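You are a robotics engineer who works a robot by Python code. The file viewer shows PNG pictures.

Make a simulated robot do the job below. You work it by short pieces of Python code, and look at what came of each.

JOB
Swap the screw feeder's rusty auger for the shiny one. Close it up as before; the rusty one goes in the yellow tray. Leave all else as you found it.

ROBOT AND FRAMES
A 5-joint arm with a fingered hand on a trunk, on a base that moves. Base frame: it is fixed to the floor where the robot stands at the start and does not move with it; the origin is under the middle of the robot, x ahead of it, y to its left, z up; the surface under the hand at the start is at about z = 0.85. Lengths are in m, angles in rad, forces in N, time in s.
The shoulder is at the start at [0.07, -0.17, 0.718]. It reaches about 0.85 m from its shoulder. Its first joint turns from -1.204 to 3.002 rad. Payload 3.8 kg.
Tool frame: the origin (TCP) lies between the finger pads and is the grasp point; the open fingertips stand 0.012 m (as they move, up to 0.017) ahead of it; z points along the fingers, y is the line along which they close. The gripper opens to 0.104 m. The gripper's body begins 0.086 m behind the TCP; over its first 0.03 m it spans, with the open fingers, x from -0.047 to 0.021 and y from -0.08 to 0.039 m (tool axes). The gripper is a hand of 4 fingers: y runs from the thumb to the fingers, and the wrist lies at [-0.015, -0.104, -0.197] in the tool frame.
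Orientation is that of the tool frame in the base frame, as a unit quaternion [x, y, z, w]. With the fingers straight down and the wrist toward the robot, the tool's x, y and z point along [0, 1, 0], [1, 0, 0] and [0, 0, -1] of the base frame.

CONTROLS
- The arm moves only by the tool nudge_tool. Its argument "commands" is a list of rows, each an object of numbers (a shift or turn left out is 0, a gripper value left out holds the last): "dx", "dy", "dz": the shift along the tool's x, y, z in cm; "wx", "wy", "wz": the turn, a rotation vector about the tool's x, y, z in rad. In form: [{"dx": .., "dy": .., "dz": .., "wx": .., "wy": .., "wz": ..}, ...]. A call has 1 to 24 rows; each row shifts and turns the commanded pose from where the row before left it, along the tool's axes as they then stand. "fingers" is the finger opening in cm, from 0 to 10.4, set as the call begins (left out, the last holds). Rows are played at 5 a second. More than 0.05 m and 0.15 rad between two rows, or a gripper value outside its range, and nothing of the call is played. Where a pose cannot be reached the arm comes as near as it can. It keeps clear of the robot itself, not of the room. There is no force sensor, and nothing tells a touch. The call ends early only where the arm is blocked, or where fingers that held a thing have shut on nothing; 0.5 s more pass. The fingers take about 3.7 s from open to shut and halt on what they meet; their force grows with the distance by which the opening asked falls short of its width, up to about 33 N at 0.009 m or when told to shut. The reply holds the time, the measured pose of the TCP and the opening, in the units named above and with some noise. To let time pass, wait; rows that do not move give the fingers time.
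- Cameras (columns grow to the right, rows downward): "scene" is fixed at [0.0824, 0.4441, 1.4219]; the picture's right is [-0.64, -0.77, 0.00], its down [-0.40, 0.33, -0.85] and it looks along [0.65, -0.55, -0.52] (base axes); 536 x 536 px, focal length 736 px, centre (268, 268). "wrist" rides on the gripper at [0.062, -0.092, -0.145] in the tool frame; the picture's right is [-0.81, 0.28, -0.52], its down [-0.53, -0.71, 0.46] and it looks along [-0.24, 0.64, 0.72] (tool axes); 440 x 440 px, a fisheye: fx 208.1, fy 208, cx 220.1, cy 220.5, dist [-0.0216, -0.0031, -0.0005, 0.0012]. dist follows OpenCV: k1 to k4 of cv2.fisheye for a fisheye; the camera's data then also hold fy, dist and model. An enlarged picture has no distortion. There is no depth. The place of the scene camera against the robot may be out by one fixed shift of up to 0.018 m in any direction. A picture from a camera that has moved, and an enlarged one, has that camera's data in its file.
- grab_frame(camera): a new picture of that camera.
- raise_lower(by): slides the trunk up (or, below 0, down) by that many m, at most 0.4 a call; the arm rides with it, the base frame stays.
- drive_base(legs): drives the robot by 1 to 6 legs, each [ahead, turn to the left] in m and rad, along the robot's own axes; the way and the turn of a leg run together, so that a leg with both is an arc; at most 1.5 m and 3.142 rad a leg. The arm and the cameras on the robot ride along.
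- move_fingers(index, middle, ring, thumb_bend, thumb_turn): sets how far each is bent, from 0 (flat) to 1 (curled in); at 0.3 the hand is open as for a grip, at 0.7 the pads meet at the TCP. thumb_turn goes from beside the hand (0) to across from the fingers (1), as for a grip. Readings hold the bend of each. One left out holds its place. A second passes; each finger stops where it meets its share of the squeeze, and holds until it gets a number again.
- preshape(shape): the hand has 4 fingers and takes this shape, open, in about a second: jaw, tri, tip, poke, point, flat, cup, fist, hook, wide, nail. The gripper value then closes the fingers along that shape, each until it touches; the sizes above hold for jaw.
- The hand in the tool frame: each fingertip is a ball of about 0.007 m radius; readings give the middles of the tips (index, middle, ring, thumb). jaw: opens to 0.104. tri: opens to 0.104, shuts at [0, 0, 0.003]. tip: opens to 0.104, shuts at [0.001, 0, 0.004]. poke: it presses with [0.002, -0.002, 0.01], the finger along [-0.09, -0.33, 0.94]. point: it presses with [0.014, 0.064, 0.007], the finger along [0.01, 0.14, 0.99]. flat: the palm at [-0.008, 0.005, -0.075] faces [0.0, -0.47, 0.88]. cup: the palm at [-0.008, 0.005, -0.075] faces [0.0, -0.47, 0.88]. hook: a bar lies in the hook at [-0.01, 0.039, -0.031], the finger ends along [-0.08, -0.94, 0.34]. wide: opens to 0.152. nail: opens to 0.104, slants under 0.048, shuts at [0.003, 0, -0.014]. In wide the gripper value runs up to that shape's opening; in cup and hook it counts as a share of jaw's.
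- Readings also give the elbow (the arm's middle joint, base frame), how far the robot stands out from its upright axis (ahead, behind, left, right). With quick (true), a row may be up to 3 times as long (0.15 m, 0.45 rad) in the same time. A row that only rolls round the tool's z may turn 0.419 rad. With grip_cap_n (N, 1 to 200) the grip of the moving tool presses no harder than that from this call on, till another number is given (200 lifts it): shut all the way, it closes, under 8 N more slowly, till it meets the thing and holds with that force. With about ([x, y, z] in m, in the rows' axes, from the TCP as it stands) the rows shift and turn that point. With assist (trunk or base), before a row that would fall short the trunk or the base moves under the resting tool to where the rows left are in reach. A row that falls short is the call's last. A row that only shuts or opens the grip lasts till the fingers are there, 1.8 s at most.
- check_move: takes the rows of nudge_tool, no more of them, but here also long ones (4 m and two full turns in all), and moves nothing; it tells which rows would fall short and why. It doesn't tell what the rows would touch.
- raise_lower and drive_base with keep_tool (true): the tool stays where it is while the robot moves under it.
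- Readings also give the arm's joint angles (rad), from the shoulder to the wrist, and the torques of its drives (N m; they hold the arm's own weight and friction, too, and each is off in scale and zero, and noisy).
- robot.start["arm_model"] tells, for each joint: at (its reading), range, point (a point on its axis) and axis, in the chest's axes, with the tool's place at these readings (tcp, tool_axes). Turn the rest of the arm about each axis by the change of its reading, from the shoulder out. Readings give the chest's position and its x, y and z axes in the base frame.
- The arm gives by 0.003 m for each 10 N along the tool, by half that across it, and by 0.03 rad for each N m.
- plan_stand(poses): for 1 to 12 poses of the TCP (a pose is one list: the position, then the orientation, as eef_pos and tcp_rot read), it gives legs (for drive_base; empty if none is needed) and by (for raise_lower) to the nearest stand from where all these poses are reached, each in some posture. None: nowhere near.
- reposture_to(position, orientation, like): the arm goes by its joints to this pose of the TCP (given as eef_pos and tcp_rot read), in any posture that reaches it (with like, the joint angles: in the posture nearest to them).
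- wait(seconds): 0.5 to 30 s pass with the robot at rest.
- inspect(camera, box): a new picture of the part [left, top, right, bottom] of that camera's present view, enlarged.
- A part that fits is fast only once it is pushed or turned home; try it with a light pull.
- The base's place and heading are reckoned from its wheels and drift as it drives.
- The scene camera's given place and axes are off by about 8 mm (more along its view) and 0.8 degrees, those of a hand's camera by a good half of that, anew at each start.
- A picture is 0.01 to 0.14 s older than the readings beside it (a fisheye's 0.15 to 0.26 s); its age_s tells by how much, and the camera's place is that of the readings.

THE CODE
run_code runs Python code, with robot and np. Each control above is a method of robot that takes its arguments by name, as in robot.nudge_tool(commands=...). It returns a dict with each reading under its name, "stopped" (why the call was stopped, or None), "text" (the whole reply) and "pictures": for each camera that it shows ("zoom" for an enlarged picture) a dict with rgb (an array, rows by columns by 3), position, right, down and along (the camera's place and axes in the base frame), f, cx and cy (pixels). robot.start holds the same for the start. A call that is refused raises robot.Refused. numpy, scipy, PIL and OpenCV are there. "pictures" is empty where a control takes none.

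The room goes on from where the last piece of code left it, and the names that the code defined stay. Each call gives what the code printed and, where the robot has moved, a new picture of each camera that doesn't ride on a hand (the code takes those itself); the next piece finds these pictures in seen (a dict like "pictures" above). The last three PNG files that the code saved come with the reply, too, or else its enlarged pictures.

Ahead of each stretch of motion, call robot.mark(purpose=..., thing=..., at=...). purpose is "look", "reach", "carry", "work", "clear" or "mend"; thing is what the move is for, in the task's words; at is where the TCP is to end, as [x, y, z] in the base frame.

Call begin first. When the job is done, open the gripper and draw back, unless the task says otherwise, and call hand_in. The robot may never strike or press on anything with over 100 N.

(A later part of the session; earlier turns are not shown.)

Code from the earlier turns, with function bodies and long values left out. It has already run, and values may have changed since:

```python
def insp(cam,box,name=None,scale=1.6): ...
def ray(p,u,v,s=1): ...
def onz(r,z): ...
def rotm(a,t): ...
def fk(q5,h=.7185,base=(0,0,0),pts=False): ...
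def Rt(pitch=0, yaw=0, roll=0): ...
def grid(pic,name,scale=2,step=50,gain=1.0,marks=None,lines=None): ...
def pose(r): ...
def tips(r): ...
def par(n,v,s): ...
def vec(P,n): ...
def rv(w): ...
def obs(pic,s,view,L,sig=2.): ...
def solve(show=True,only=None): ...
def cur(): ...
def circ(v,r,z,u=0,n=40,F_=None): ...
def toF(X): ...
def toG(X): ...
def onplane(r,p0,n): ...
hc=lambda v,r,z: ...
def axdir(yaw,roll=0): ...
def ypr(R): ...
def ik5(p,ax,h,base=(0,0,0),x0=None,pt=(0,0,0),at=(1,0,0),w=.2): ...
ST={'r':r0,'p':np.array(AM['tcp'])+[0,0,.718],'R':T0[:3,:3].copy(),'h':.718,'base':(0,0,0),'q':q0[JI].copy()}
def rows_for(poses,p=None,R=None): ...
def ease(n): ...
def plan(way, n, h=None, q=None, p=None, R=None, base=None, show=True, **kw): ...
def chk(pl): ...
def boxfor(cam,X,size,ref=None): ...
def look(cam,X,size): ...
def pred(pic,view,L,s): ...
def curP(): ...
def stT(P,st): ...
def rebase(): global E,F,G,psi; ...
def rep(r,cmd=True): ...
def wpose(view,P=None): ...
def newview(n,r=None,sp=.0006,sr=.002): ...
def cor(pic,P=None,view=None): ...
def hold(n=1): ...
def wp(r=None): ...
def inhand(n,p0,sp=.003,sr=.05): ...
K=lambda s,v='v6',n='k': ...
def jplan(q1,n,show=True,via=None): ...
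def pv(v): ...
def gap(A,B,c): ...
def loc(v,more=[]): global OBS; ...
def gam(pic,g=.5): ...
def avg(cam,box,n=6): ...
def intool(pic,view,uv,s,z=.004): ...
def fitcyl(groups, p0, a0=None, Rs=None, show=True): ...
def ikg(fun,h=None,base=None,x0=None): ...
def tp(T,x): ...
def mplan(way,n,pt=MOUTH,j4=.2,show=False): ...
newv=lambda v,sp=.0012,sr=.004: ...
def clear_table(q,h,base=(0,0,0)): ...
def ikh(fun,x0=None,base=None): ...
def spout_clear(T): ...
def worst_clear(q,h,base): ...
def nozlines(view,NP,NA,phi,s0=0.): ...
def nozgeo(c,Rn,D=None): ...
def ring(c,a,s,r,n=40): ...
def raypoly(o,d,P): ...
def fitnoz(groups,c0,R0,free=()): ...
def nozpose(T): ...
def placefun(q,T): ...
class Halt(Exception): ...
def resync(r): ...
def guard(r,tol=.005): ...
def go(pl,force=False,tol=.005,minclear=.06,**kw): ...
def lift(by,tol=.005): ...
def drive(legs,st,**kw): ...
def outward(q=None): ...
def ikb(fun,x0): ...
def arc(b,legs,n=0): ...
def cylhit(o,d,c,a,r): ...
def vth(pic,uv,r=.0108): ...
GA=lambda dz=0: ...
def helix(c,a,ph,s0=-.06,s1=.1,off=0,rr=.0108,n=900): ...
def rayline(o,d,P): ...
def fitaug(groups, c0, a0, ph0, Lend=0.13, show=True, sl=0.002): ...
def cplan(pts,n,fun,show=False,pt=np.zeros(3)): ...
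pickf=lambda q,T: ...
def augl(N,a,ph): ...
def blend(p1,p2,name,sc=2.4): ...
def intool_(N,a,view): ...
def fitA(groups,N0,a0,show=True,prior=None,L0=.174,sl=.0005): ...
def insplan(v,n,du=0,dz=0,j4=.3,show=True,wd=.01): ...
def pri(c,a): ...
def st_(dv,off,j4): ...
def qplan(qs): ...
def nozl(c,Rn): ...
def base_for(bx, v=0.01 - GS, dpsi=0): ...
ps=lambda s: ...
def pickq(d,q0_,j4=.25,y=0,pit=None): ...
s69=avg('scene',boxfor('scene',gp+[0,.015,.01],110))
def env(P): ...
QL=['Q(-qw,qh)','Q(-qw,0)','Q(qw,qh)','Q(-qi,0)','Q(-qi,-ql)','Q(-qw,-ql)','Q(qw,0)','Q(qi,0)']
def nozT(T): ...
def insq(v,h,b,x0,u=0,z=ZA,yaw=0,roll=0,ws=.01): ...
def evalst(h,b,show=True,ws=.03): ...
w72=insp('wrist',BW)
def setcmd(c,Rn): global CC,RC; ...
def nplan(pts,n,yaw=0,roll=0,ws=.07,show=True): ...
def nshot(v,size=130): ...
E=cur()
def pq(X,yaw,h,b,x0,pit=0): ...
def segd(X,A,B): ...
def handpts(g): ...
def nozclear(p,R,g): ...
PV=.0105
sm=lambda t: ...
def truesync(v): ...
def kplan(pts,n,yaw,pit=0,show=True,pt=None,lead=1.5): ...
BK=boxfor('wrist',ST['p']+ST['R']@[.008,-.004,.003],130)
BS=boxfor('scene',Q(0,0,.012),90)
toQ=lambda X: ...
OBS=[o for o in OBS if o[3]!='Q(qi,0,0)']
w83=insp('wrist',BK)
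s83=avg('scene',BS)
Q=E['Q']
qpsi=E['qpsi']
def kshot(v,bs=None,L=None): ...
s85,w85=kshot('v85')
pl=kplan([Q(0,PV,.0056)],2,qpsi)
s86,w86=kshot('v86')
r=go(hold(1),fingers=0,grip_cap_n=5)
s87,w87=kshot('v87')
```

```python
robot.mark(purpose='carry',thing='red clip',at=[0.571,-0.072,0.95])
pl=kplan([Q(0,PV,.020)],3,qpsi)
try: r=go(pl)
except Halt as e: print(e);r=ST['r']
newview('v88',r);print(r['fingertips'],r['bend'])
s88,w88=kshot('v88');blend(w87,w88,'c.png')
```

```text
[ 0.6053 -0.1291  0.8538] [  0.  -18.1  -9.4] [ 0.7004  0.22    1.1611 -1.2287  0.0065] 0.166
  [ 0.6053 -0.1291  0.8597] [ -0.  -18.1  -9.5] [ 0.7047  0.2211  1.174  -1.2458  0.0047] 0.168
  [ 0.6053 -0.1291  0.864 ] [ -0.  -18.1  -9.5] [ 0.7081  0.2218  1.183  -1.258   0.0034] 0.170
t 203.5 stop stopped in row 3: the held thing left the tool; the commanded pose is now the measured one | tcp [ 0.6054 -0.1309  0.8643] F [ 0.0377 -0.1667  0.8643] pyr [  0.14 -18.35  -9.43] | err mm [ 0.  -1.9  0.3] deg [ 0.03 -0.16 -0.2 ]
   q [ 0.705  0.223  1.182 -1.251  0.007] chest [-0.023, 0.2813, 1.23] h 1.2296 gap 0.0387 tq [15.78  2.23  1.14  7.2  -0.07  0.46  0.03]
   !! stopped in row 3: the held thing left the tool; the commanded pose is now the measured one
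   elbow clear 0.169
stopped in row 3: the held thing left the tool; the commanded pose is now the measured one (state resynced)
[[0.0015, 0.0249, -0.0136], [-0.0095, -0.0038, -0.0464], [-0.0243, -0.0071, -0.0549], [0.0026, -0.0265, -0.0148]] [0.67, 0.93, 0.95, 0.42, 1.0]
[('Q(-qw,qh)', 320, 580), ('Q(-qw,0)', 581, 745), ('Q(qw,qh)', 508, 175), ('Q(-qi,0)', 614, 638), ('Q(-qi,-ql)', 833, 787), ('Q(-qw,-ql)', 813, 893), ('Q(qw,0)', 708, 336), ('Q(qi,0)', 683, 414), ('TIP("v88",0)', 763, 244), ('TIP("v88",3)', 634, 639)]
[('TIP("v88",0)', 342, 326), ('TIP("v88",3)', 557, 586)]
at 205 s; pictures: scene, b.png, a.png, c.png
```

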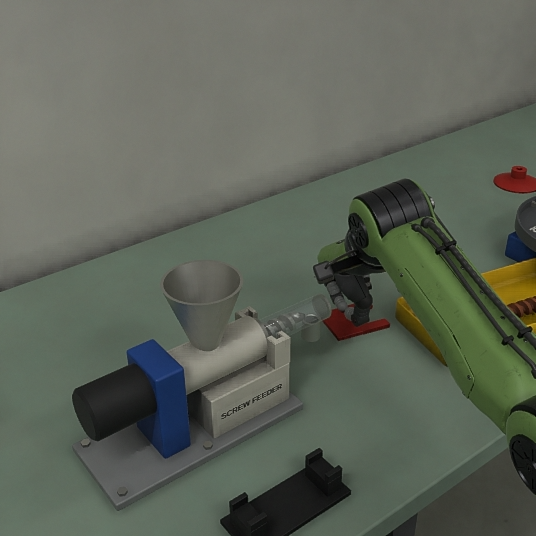

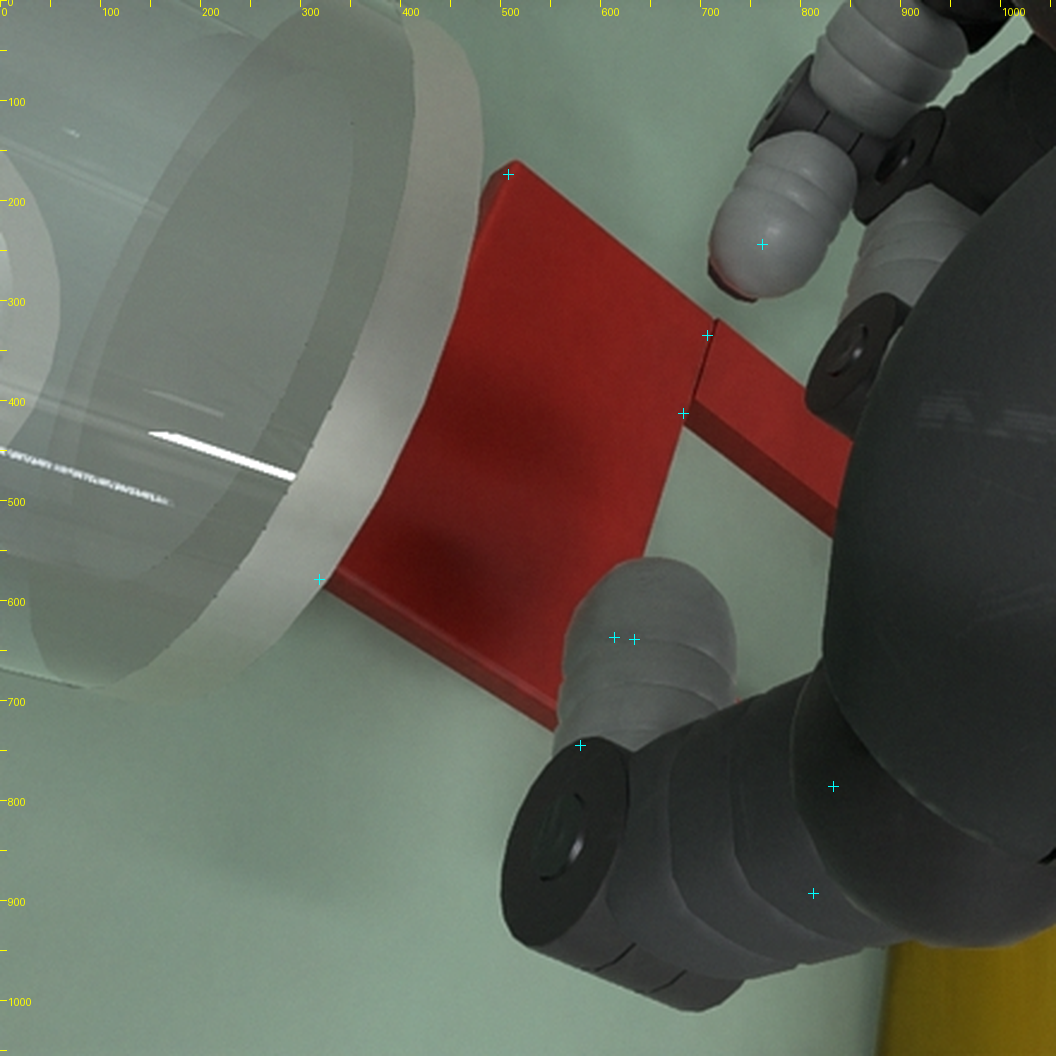

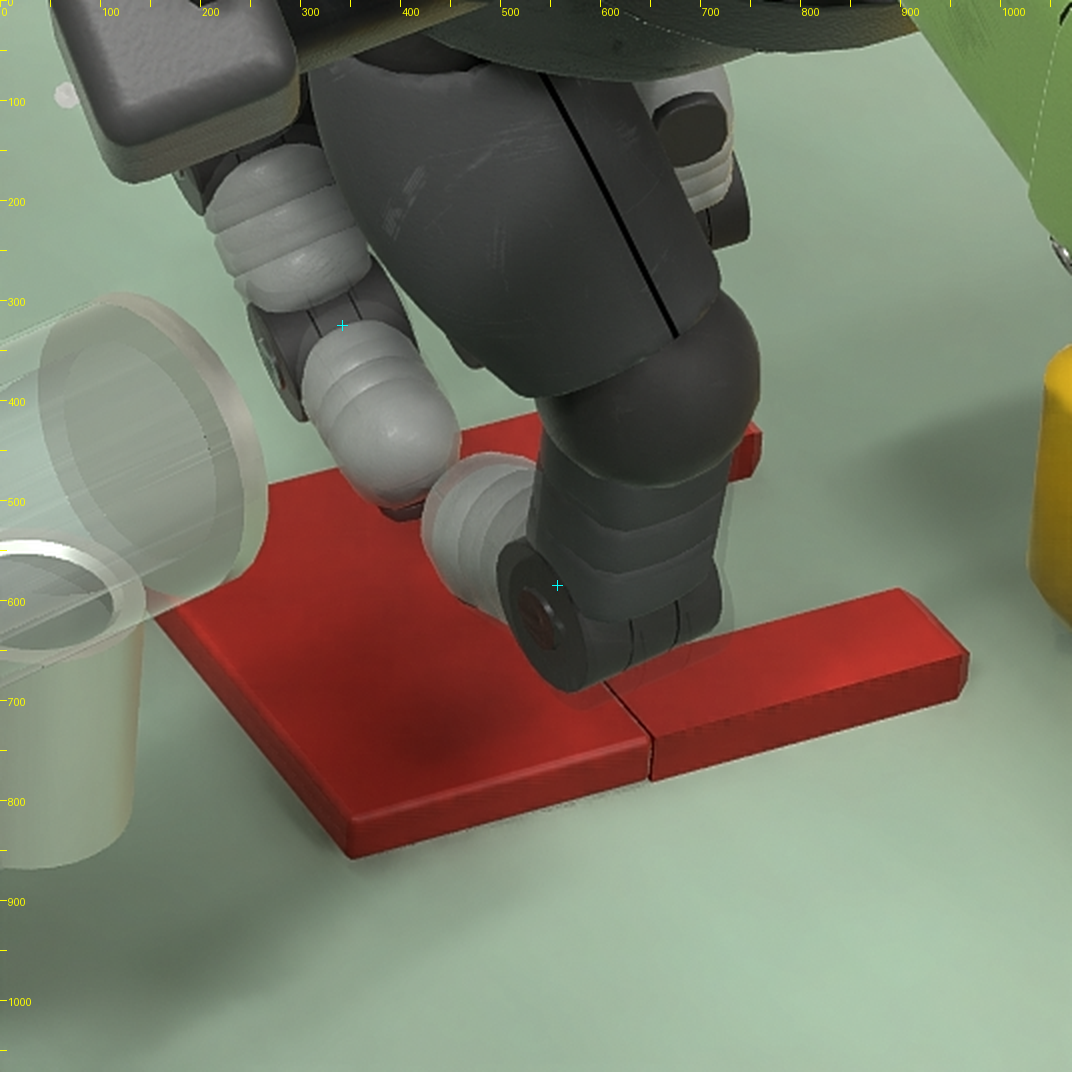

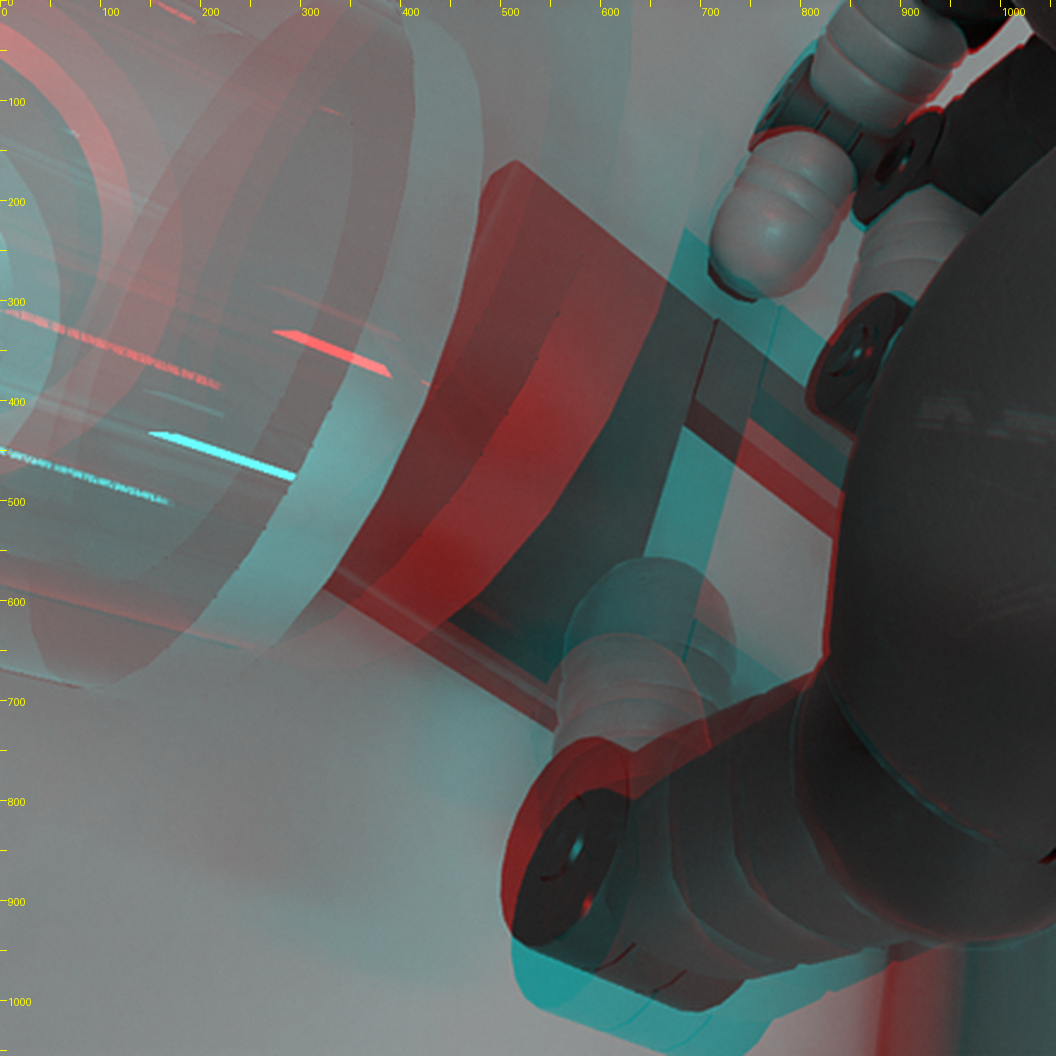

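```python
w88=insp('wrist',BK);s88=avg('scene',BS)
obs(w88,2.4,'v88',[('Q(qw,qh)',516,160),('Q(qw,0)',717,319),('Q(qi,0)',693,399)],2.5)
par('qx',E['qx'],.01)
OBS=[o for o in OBS if not(o[3].startswith('Q(') and o[2]!='v88')]
obs(s88,2,'v88',[('Q(-qw,qh)',351,817),('Q(-qw,0)',651,736),('Q(-qi,-ql)',899,589),('Q(-qw,-ql)',961,653)],2)
newv('v88',.001,.002)
keep=OBS;OBS=[o for o in keep if o[2]=='v88']
try: solve(only=pv('v88')+['qx','qy','qpsi'])
finally: OBS=keep
rebase();truesync('v88');Q=E['Q'];qpsi=E['qpsi']
for uv in((1030,825),(990,830),(940,835),(875,840)): print('rim',toQ(onz(ray(cor(w83,view='v83'),*uv,2.4),.878)))
for uv in((450,760),(432,765),(468,772),(350,835),(540,850)): print('rim72',toQ(onz(ray(cor(w72,view='v72'),*uv,2.4),.878)))
z=avg('scene',boxfor('scene',ST['p']+[0,-.02,.03],130));T=fk(ST['q'],ST['h'],ST['base'])
grid(cor(z),'a.png',2,gain=1.8,marks=[tp(T,x) for x in([-.031,.02,-.035],[-.027,-.003,-.037])])
p,R=wpose('v69');grid(cor(s69),'c.png',2,gain=1.8,marks=[p+R@np.array(x) for x in([-.031,.02,-.035],[-.027,-.003,-.037])])
grid(cor(w88),'b.png',2.4,gain=1.6,marks=pred(w88,'v88',QL,2.4))
```

```text
qx=0.6032±0.0001; qy=-0.1373±0.0002; qpsi=-0.3175±0.0043
rms 0.4737115504805891
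synced [ 0.7048  0.224   1.1838 -1.2541  0.008 ] res [ 0.      0.     -0.     -0.0001  0.     -0.0001]
rim [-0.0104 -0.0598  0.0276]
rim [-0.0144 -0.0524  0.0276]
rim [-0.0189 -0.0437  0.0276]
rim [-0.0242 -0.0332  0.0276]
rim72 [-0.0147 -0.0506  0.0276]
rim72 [-0.0215 -0.0474  0.0276]
rim72 [-0.0119 -0.0597  0.0276]
rim72 [-0.0627 -0.0489  0.0276]
rim72 [-0.0083 -0.1073  0.0276]
[('Q(-qw,qh)', 331, 559), ('Q(-qw,0)', 591, 727), ('Q(qw,qh)', 517, 159), ('Q(-qi,0)', 624, 620), ('Q(-qi,-ql)', 842, 771), ('Q(-qw,-ql)', 822, 876), ('Q(qw,0)', 716, 321), ('Q(qi,0)', 692, 398)]
at 205 s; pictures: a.png, c.png, b.png
```

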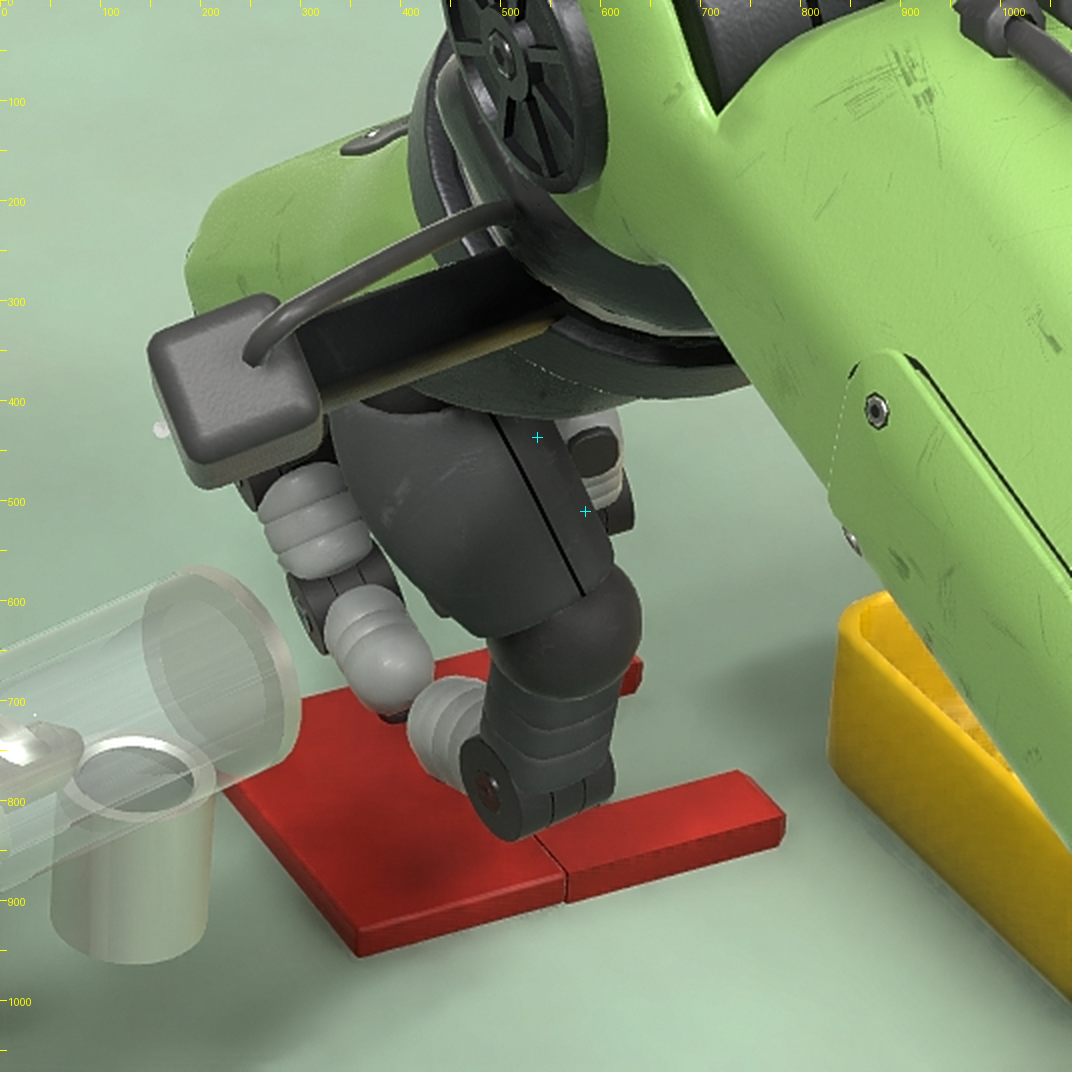

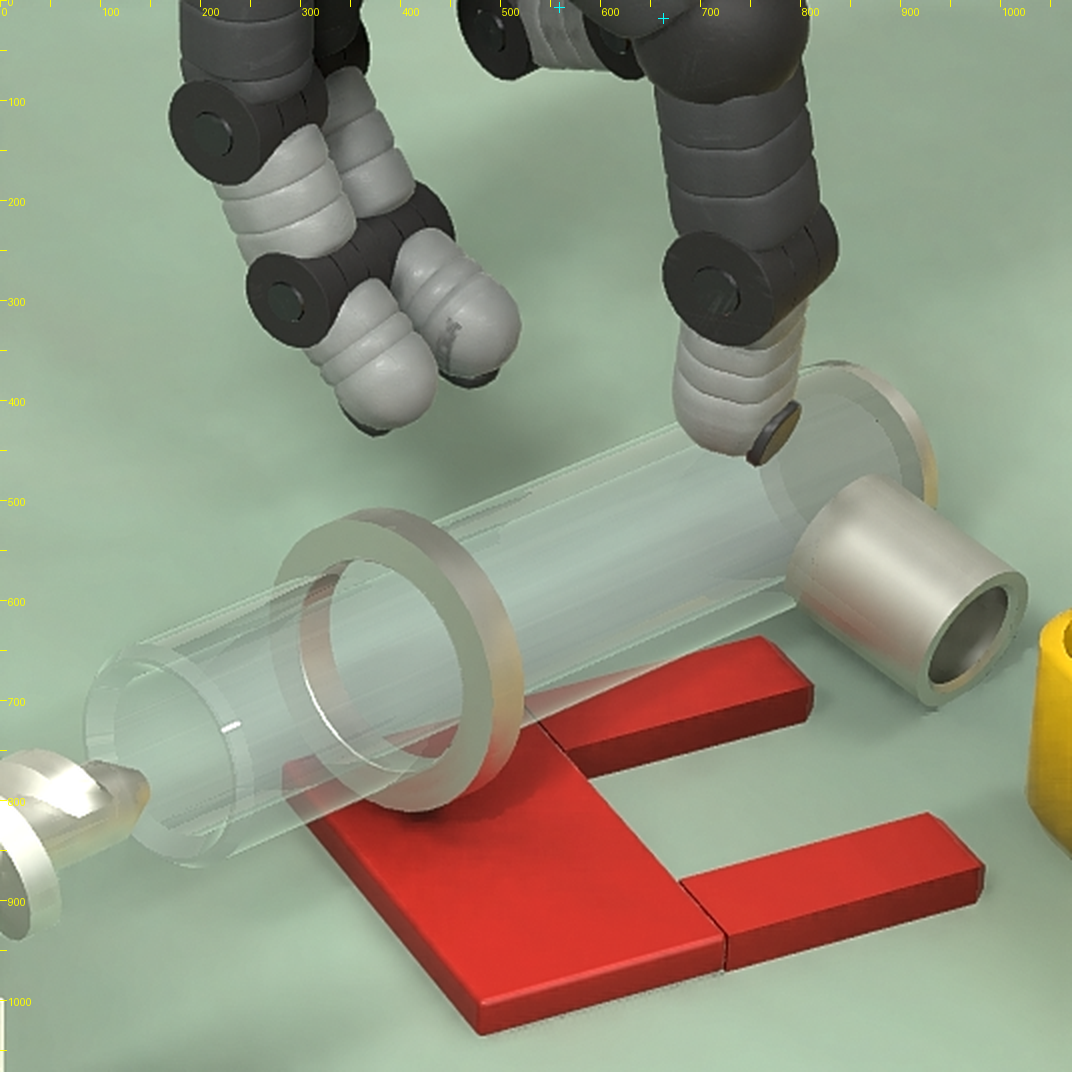

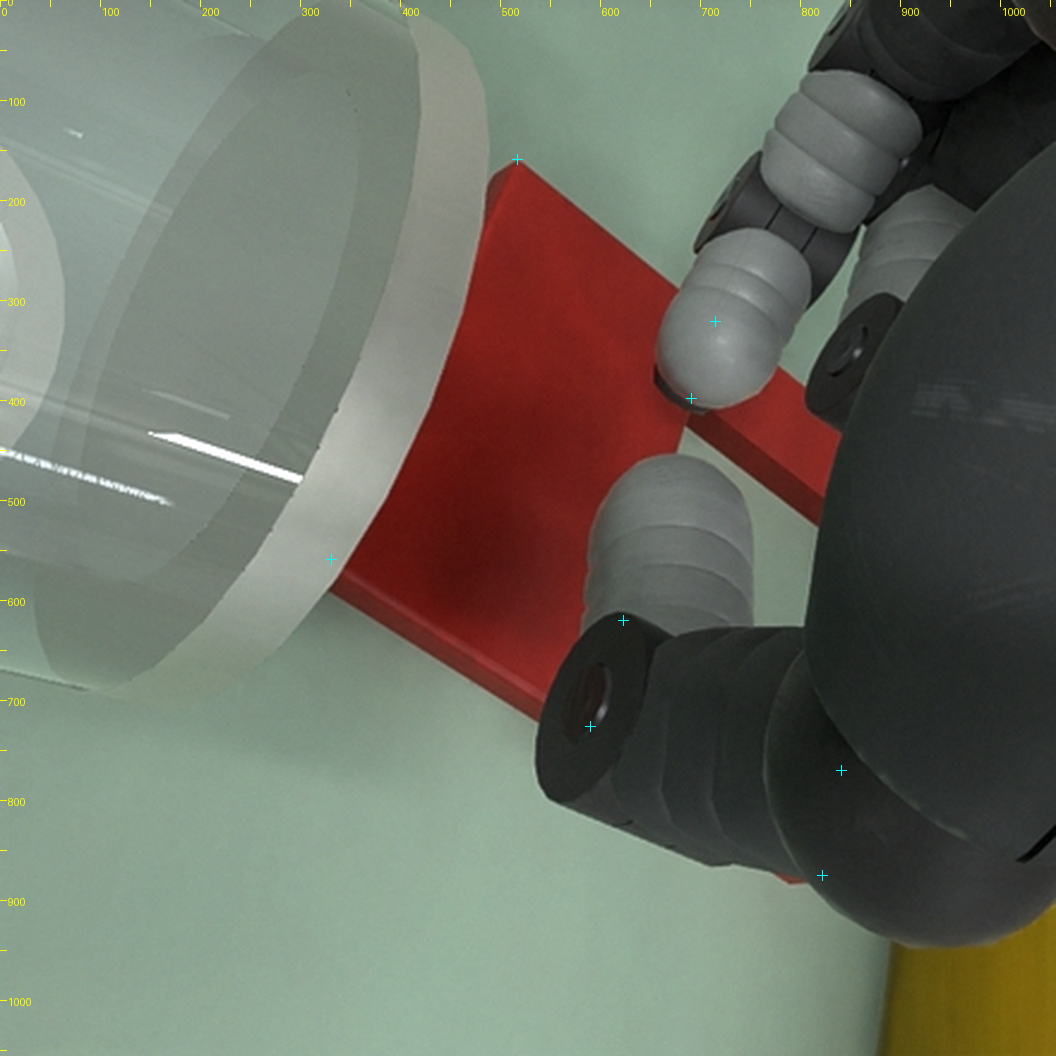

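```python
PC=np.array([.002,-.0005,-.014]);LU,LV=-.0221,-.0115
robot.mark(purpose='mend',thing='red clip',at=[0.578,-0.145,0.844])
pl=kplan([Q(LU*.8,LV*.6,.022),Q(LU,LV,.015)],5,qpsi);r=go(pl,fingers=2.2);newview('v89',r);print(r['fingertips'],r['bend'])
BK=boxfor('wrist',ST['p']+ST['R']@[.014,.012,-.01],130)
s89,w89=kshot('v89')
```

```text
[ 0.6002 -0.133   0.8622] [  0.1 -18.4 -10. ] [ 0.6921  0.2302  1.2025 -1.2608  0.0047] 0.168
  [ 0.5935 -0.1369  0.861 ] [  0.1 -18.3 -10.7] [ 0.6734  0.2395  1.2292 -1.27   -0.0001] 0.166
  [ 0.5862 -0.1413  0.8597] [  0.  -18.2 -11.5] [ 0.6529  0.25    1.2578 -1.2793 -0.0052] 0.165
  [ 0.5806 -0.1444  0.856 ] [  0.  -18.2 -12.1] [ 0.6351  0.2574  1.2737 -1.278  -0.0067] 0.163
  [ 0.5775 -0.1461  0.8522] [  0.  -18.2 -12.3] [ 0.6234  0.2612  1.2789 -1.2719 -0.0066] 0.160
t 206.1 stop None | tcp [ 0.5787 -0.1447  0.8511] F [ 0.0119 -0.1819  0.8511] pyr [ -0.08 -18.13 -12.27] | err mm [ 1.2  1.4 -1.1] deg [0.09 0.05 0.05]
   q [ 0.623  0.258  1.276 -1.269 -0.007] chest [-0.0229, 0.2812, 1.23] h 1.2297 gap 0.0209 tq [15.47  3.5   0.89  6.85 -0.07  0.48 -0.04]
   elbow clear 0.160
[[0.0024, 0.0188, -0.0149], [-0.0095, -0.0038, -0.0464], [-0.0243, -0.0071, -0.0549], [0.0028, -0.02, -0.0154]] [0.72, 0.93, 0.95, 0.5, 1.0]
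[('Q(-qw,qh)', 186, 445), ('Q(-qw,0)', 456, 659), ('Q(qw,qh)', 392, 85), ('Q(-qi,0)', 493, 561), ('Q(-qi,-ql)', 716, 748), ('Q(-qw,-ql)', 693, 847), ('Q(qw,0)', 596, 285), ('Q(qi,0)', 569, 356), ('TIP("v89",0)', 643, 488), ('TIP("v89",3)', 541, 806)]
[('TIP("v89",0)', 613, 510), ('TIP("v89",3)', 790, 715)]
at 206 s; pictures: scene, b.png, a.png
```

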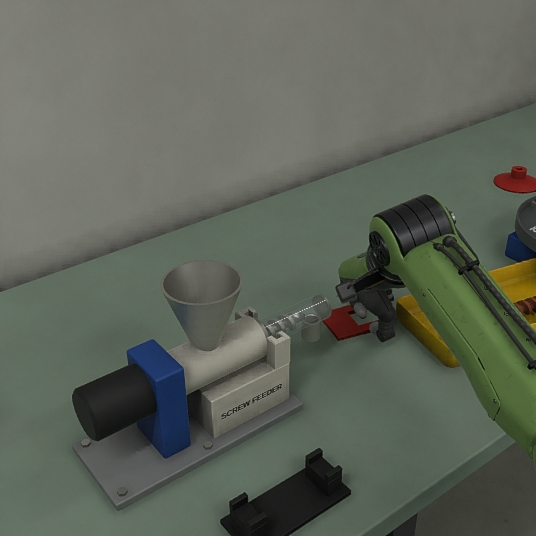

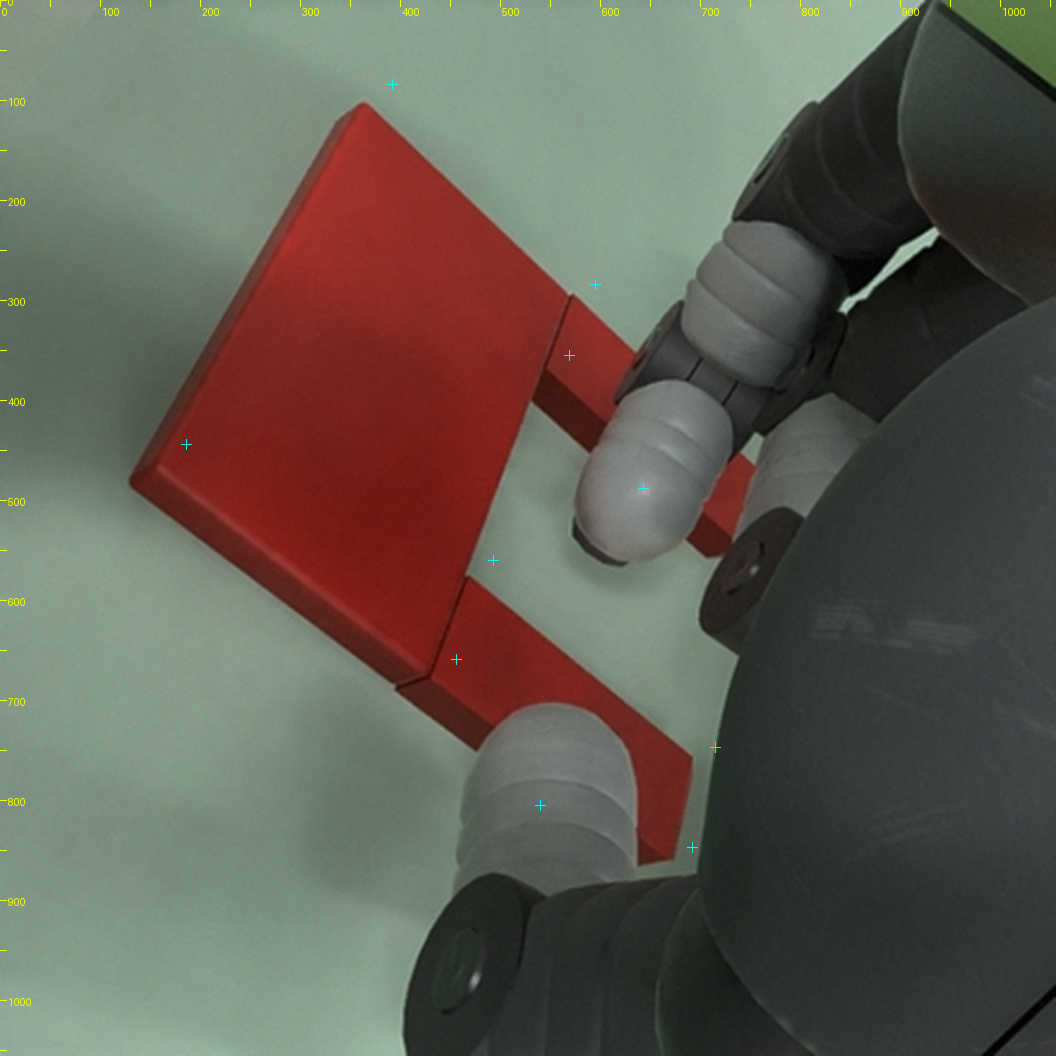

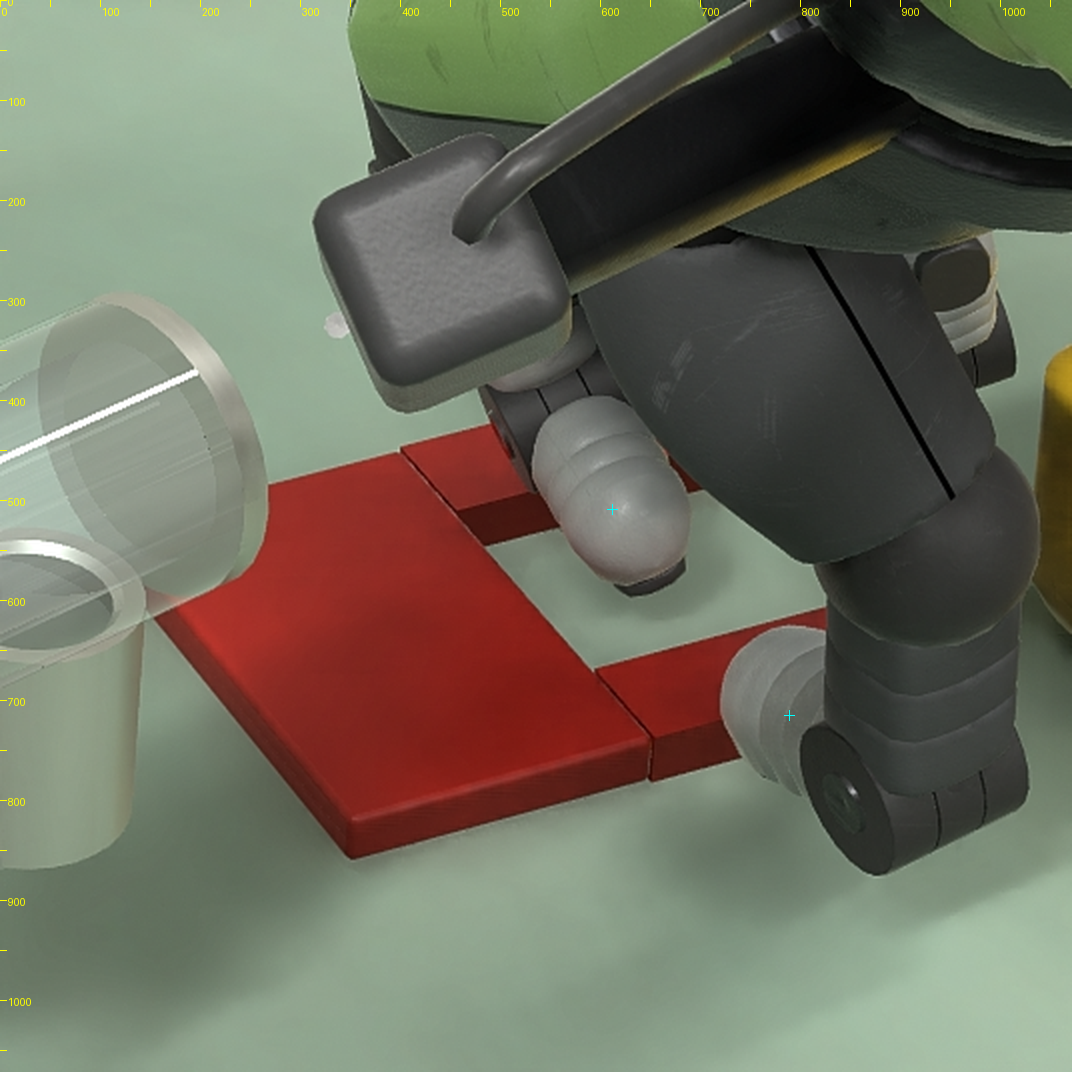

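```python
obs(w89,2.4,'v89',[('Q(qw,qh)',364,101),('Q(-qw,qh)',157,465),('Q(-qw,0)',430,676),('Q(-qi,0)',468,576),('Q(qw,0)',572,294),('Q(qi,0)',545,367),('Q(-qi,-ql)',692,757),('Q(-qw,-ql)',671,856)],2.5)
obs(s89,2,'v89',[('TIP("v89",0)',625,521)],5)
def loc1(v,more=[]):
    global OBS
    keep=OBS;OBS=[o for o in keep if o[2]==v]
    try: solve(only=pv(v)+more)
    finally: OBS=keep
    rebase();p,R=wpose(v);print('true',p,np.degrees(ypr(R)),'true-cmd mm',((p-ST['p'])*1e3).round(1))
newv('v89',.0015,.002);loc1('v89')
print('index',toQ(E['TIP']('v89',0)),'thumb',toQ(E['TIP']('v89',3)))
truesync('v89');PC=np.array([.0026,-.001,-.015])
pl=kplan([Q(LU,LV,.012),Q(LU,LV,.0060)],4,np.radians(-24));r=go(pl);newview('v90',r);print(r['fingertips'],r['bend'])
s90,w90=kshot('v90')
```

```text
res v89 TIP("v89",0) [-10.6094 -40.072 ]
rms 1.8869260274966428
true [ 0.5799 -0.1459  0.8536] [ -0.0377 -18.3568 -12.1878] true-cmd mm [2.4 0.2 1.5]
index [ 0.0001 -0.0103  0.0174] thumb [-0.0407 -0.0089  0.0181]
synced [ 0.6329  0.2594  1.2684 -1.2717 -0.0051] res [-0.     -0.      0.      0.0001 -0.      0.0001]
  [ 0.5789 -0.1461  0.8513] [ -0. -20. -11.] [ 0.6307  0.2615  1.265  -1.272   0.0309] 0.161
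  [ 0.5776 -0.1463  0.848 ] [ -0.  -22.6  -9.4] [ 0.6266  0.2644  1.2609 -1.2717  0.0839] 0.160
  [ 0.5775 -0.146   0.8444] [ -0.  -24.   -8.3] [ 0.6246  0.2647  1.2521 -1.2647  0.1146] 0.158
  [ 0.5776 -0.146   0.842 ] [  0.  -24.   -8.3] [ 0.6228  0.2641  1.2467 -1.2575  0.1155] 0.157
t 207.4 stop None | tcp [ 0.577  -0.1477  0.8441] F [ 0.0104 -0.185   0.8441] pyr [  0.22 -23.71  -8.49] | err mm [-0.5 -1.7  2.1] deg [-0.26 -0.13  0.32]
   q [ 0.614  0.265  1.26  -1.257  0.112] chest [-0.0239, 0.2823, 1.2311] h 1.2297 gap 0.0215 tq [11.95  2.53  0.94  5.81 -0.09  0.04 -0.01]
   elbow clear 0.156
[[0.0024, 0.0188, -0.0149], [-0.0095, -0.0038, -0.0464], [-0.0243, -0.0071, -0.0549], [0.0028, -0.02, -0.0154]] [0.72, 0.93, 0.95, 0.5, 1.0]
[('Q(-qw,qh)', 159, 447), ('Q(-qw,0)', 468, 635), ('Q(qw,qh)', 339, 43), ('Q(-qi,0)', 496, 528), ('Q(-qi,-ql)', 748, 692), ('Q(-qw,-ql)', 735, 797), ('Q(qw,0)', 575, 227), ('Q(qi,0)', 555, 304), ('TIP("v90",0)', 643, 488), ('TIP("v90",3)', 541, 806)]
[('TIP("v90",0)', 662, 548), ('TIP("v90",3)', 806, 762)]
at 207 s; pictures: scene, b.png, a.png
```

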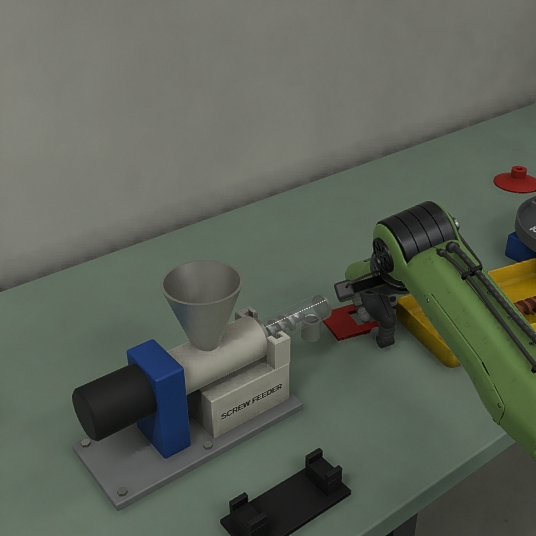

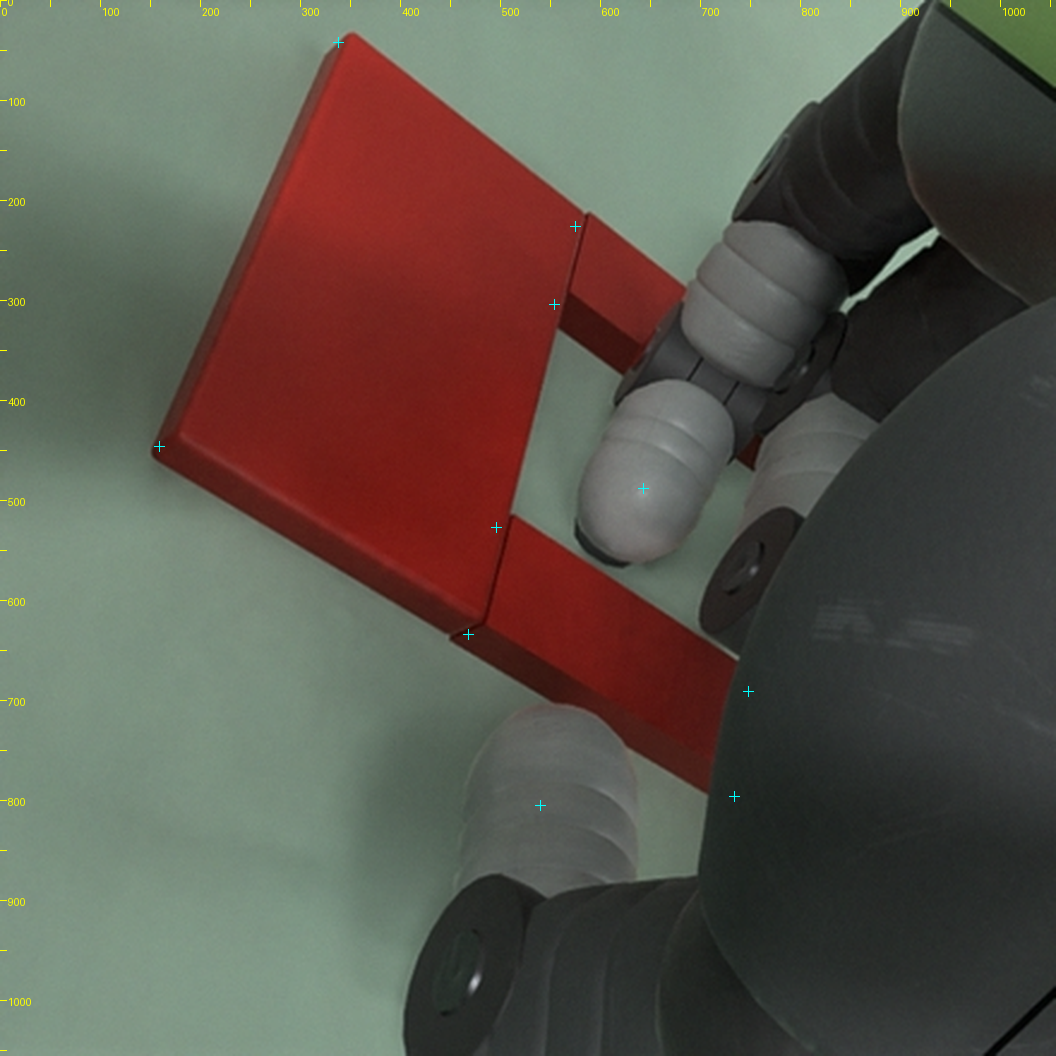

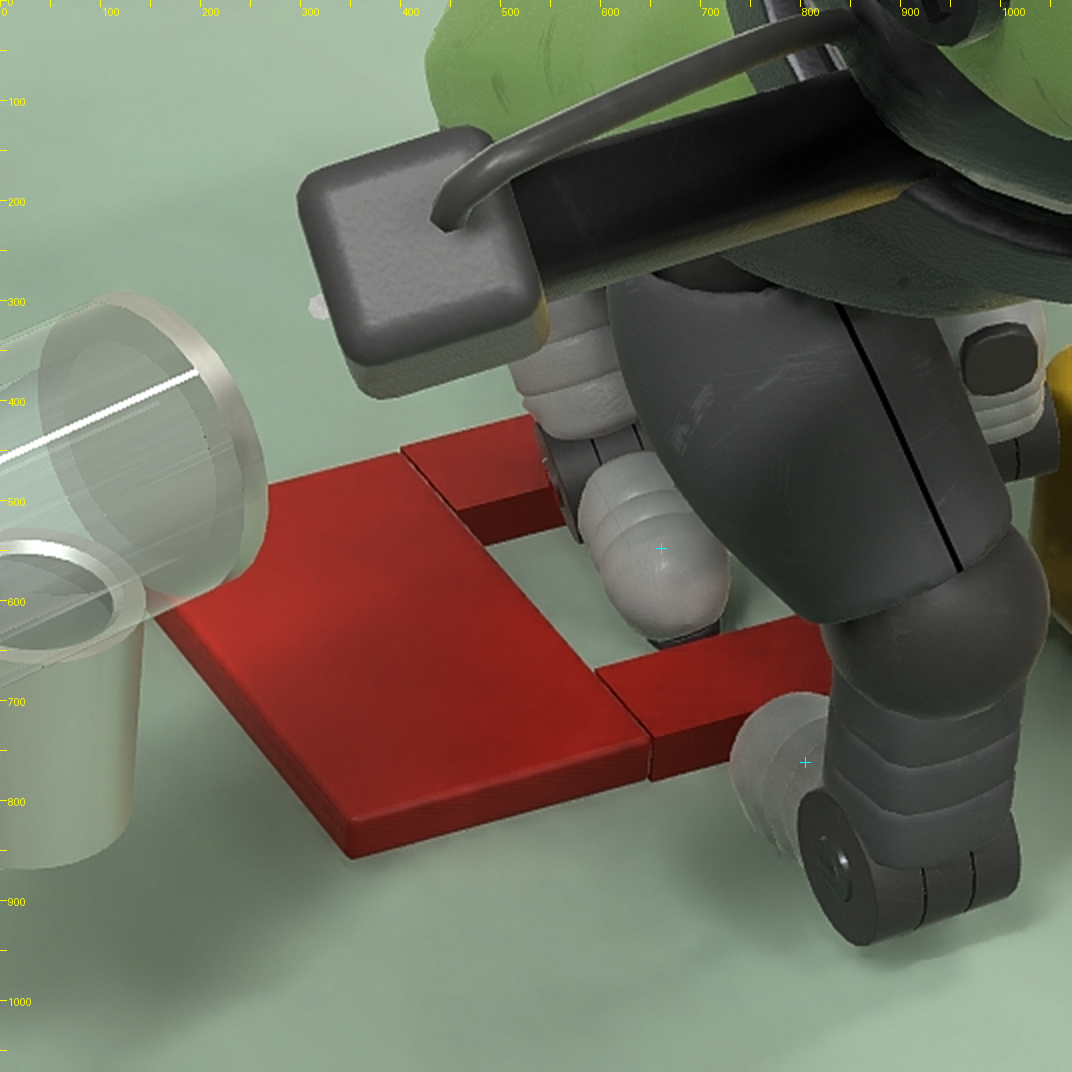

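```python
pl=kplan([Q(LU+.0005,LV,.0073)],1,np.radians(-24));r=go(pl,fingers=0,grip_cap_n=5);newview('v91',r);print(r['fingertips'],r['bend'])
s91,w91=kshot('v91');blend(s90,s91,'c.png',2)
```

```text
[ 0.578  -0.1462  0.8433] [  0.  -24.   -8.3] [ 0.6254  0.2642  1.2467 -1.26    0.1148] 0.158
t 208.1 stop None | tcp [ 0.5772 -0.1473  0.843 ] F [ 0.0105 -0.1846  0.843 ] pyr [  0.38 -23.72  -8.46] | err mm [-0.8 -1.1 -0.3] deg [-0.28 -0.29  0.33]
   q [ 0.616  0.265  1.258 -1.255  0.112] chest [-0.0236, 0.2821, 1.2311] h 1.2297 gap 0.0113 tq [12.18  2.1   0.86  5.55 -0.07 -0.36 -0.08]
   elbow clear 0.157
[[0.0044, 0.0114, -0.0135], [-0.0095, -0.0038, -0.0464], [-0.0243, -0.0071, -0.0549], [0.0027, -0.0134, -0.0149]] [0.74, 0.93, 0.95, 0.5, 1.0]
[('Q(-qw,qh)', 169, 445), ('Q(-qw,0)', 479, 634), ('Q(qw,qh)', 347, 41), ('Q(-qi,0)', 506, 527), ('Q(-qi,-ql)', 758, 691), ('Q(-qw,-ql)', 745, 797), ('Q(qw,0)', 583, 226), ('Q(qi,0)', 563, 303), ('TIP("v91",0)', 606, 535), ('TIP("v91",3)', 558, 747)]
[('TIP("v91",0)', 668, 611), ('TIP("v91",3)', 777, 739)]
at 208 s; pictures: scene, b.png, a.png, c.png
```

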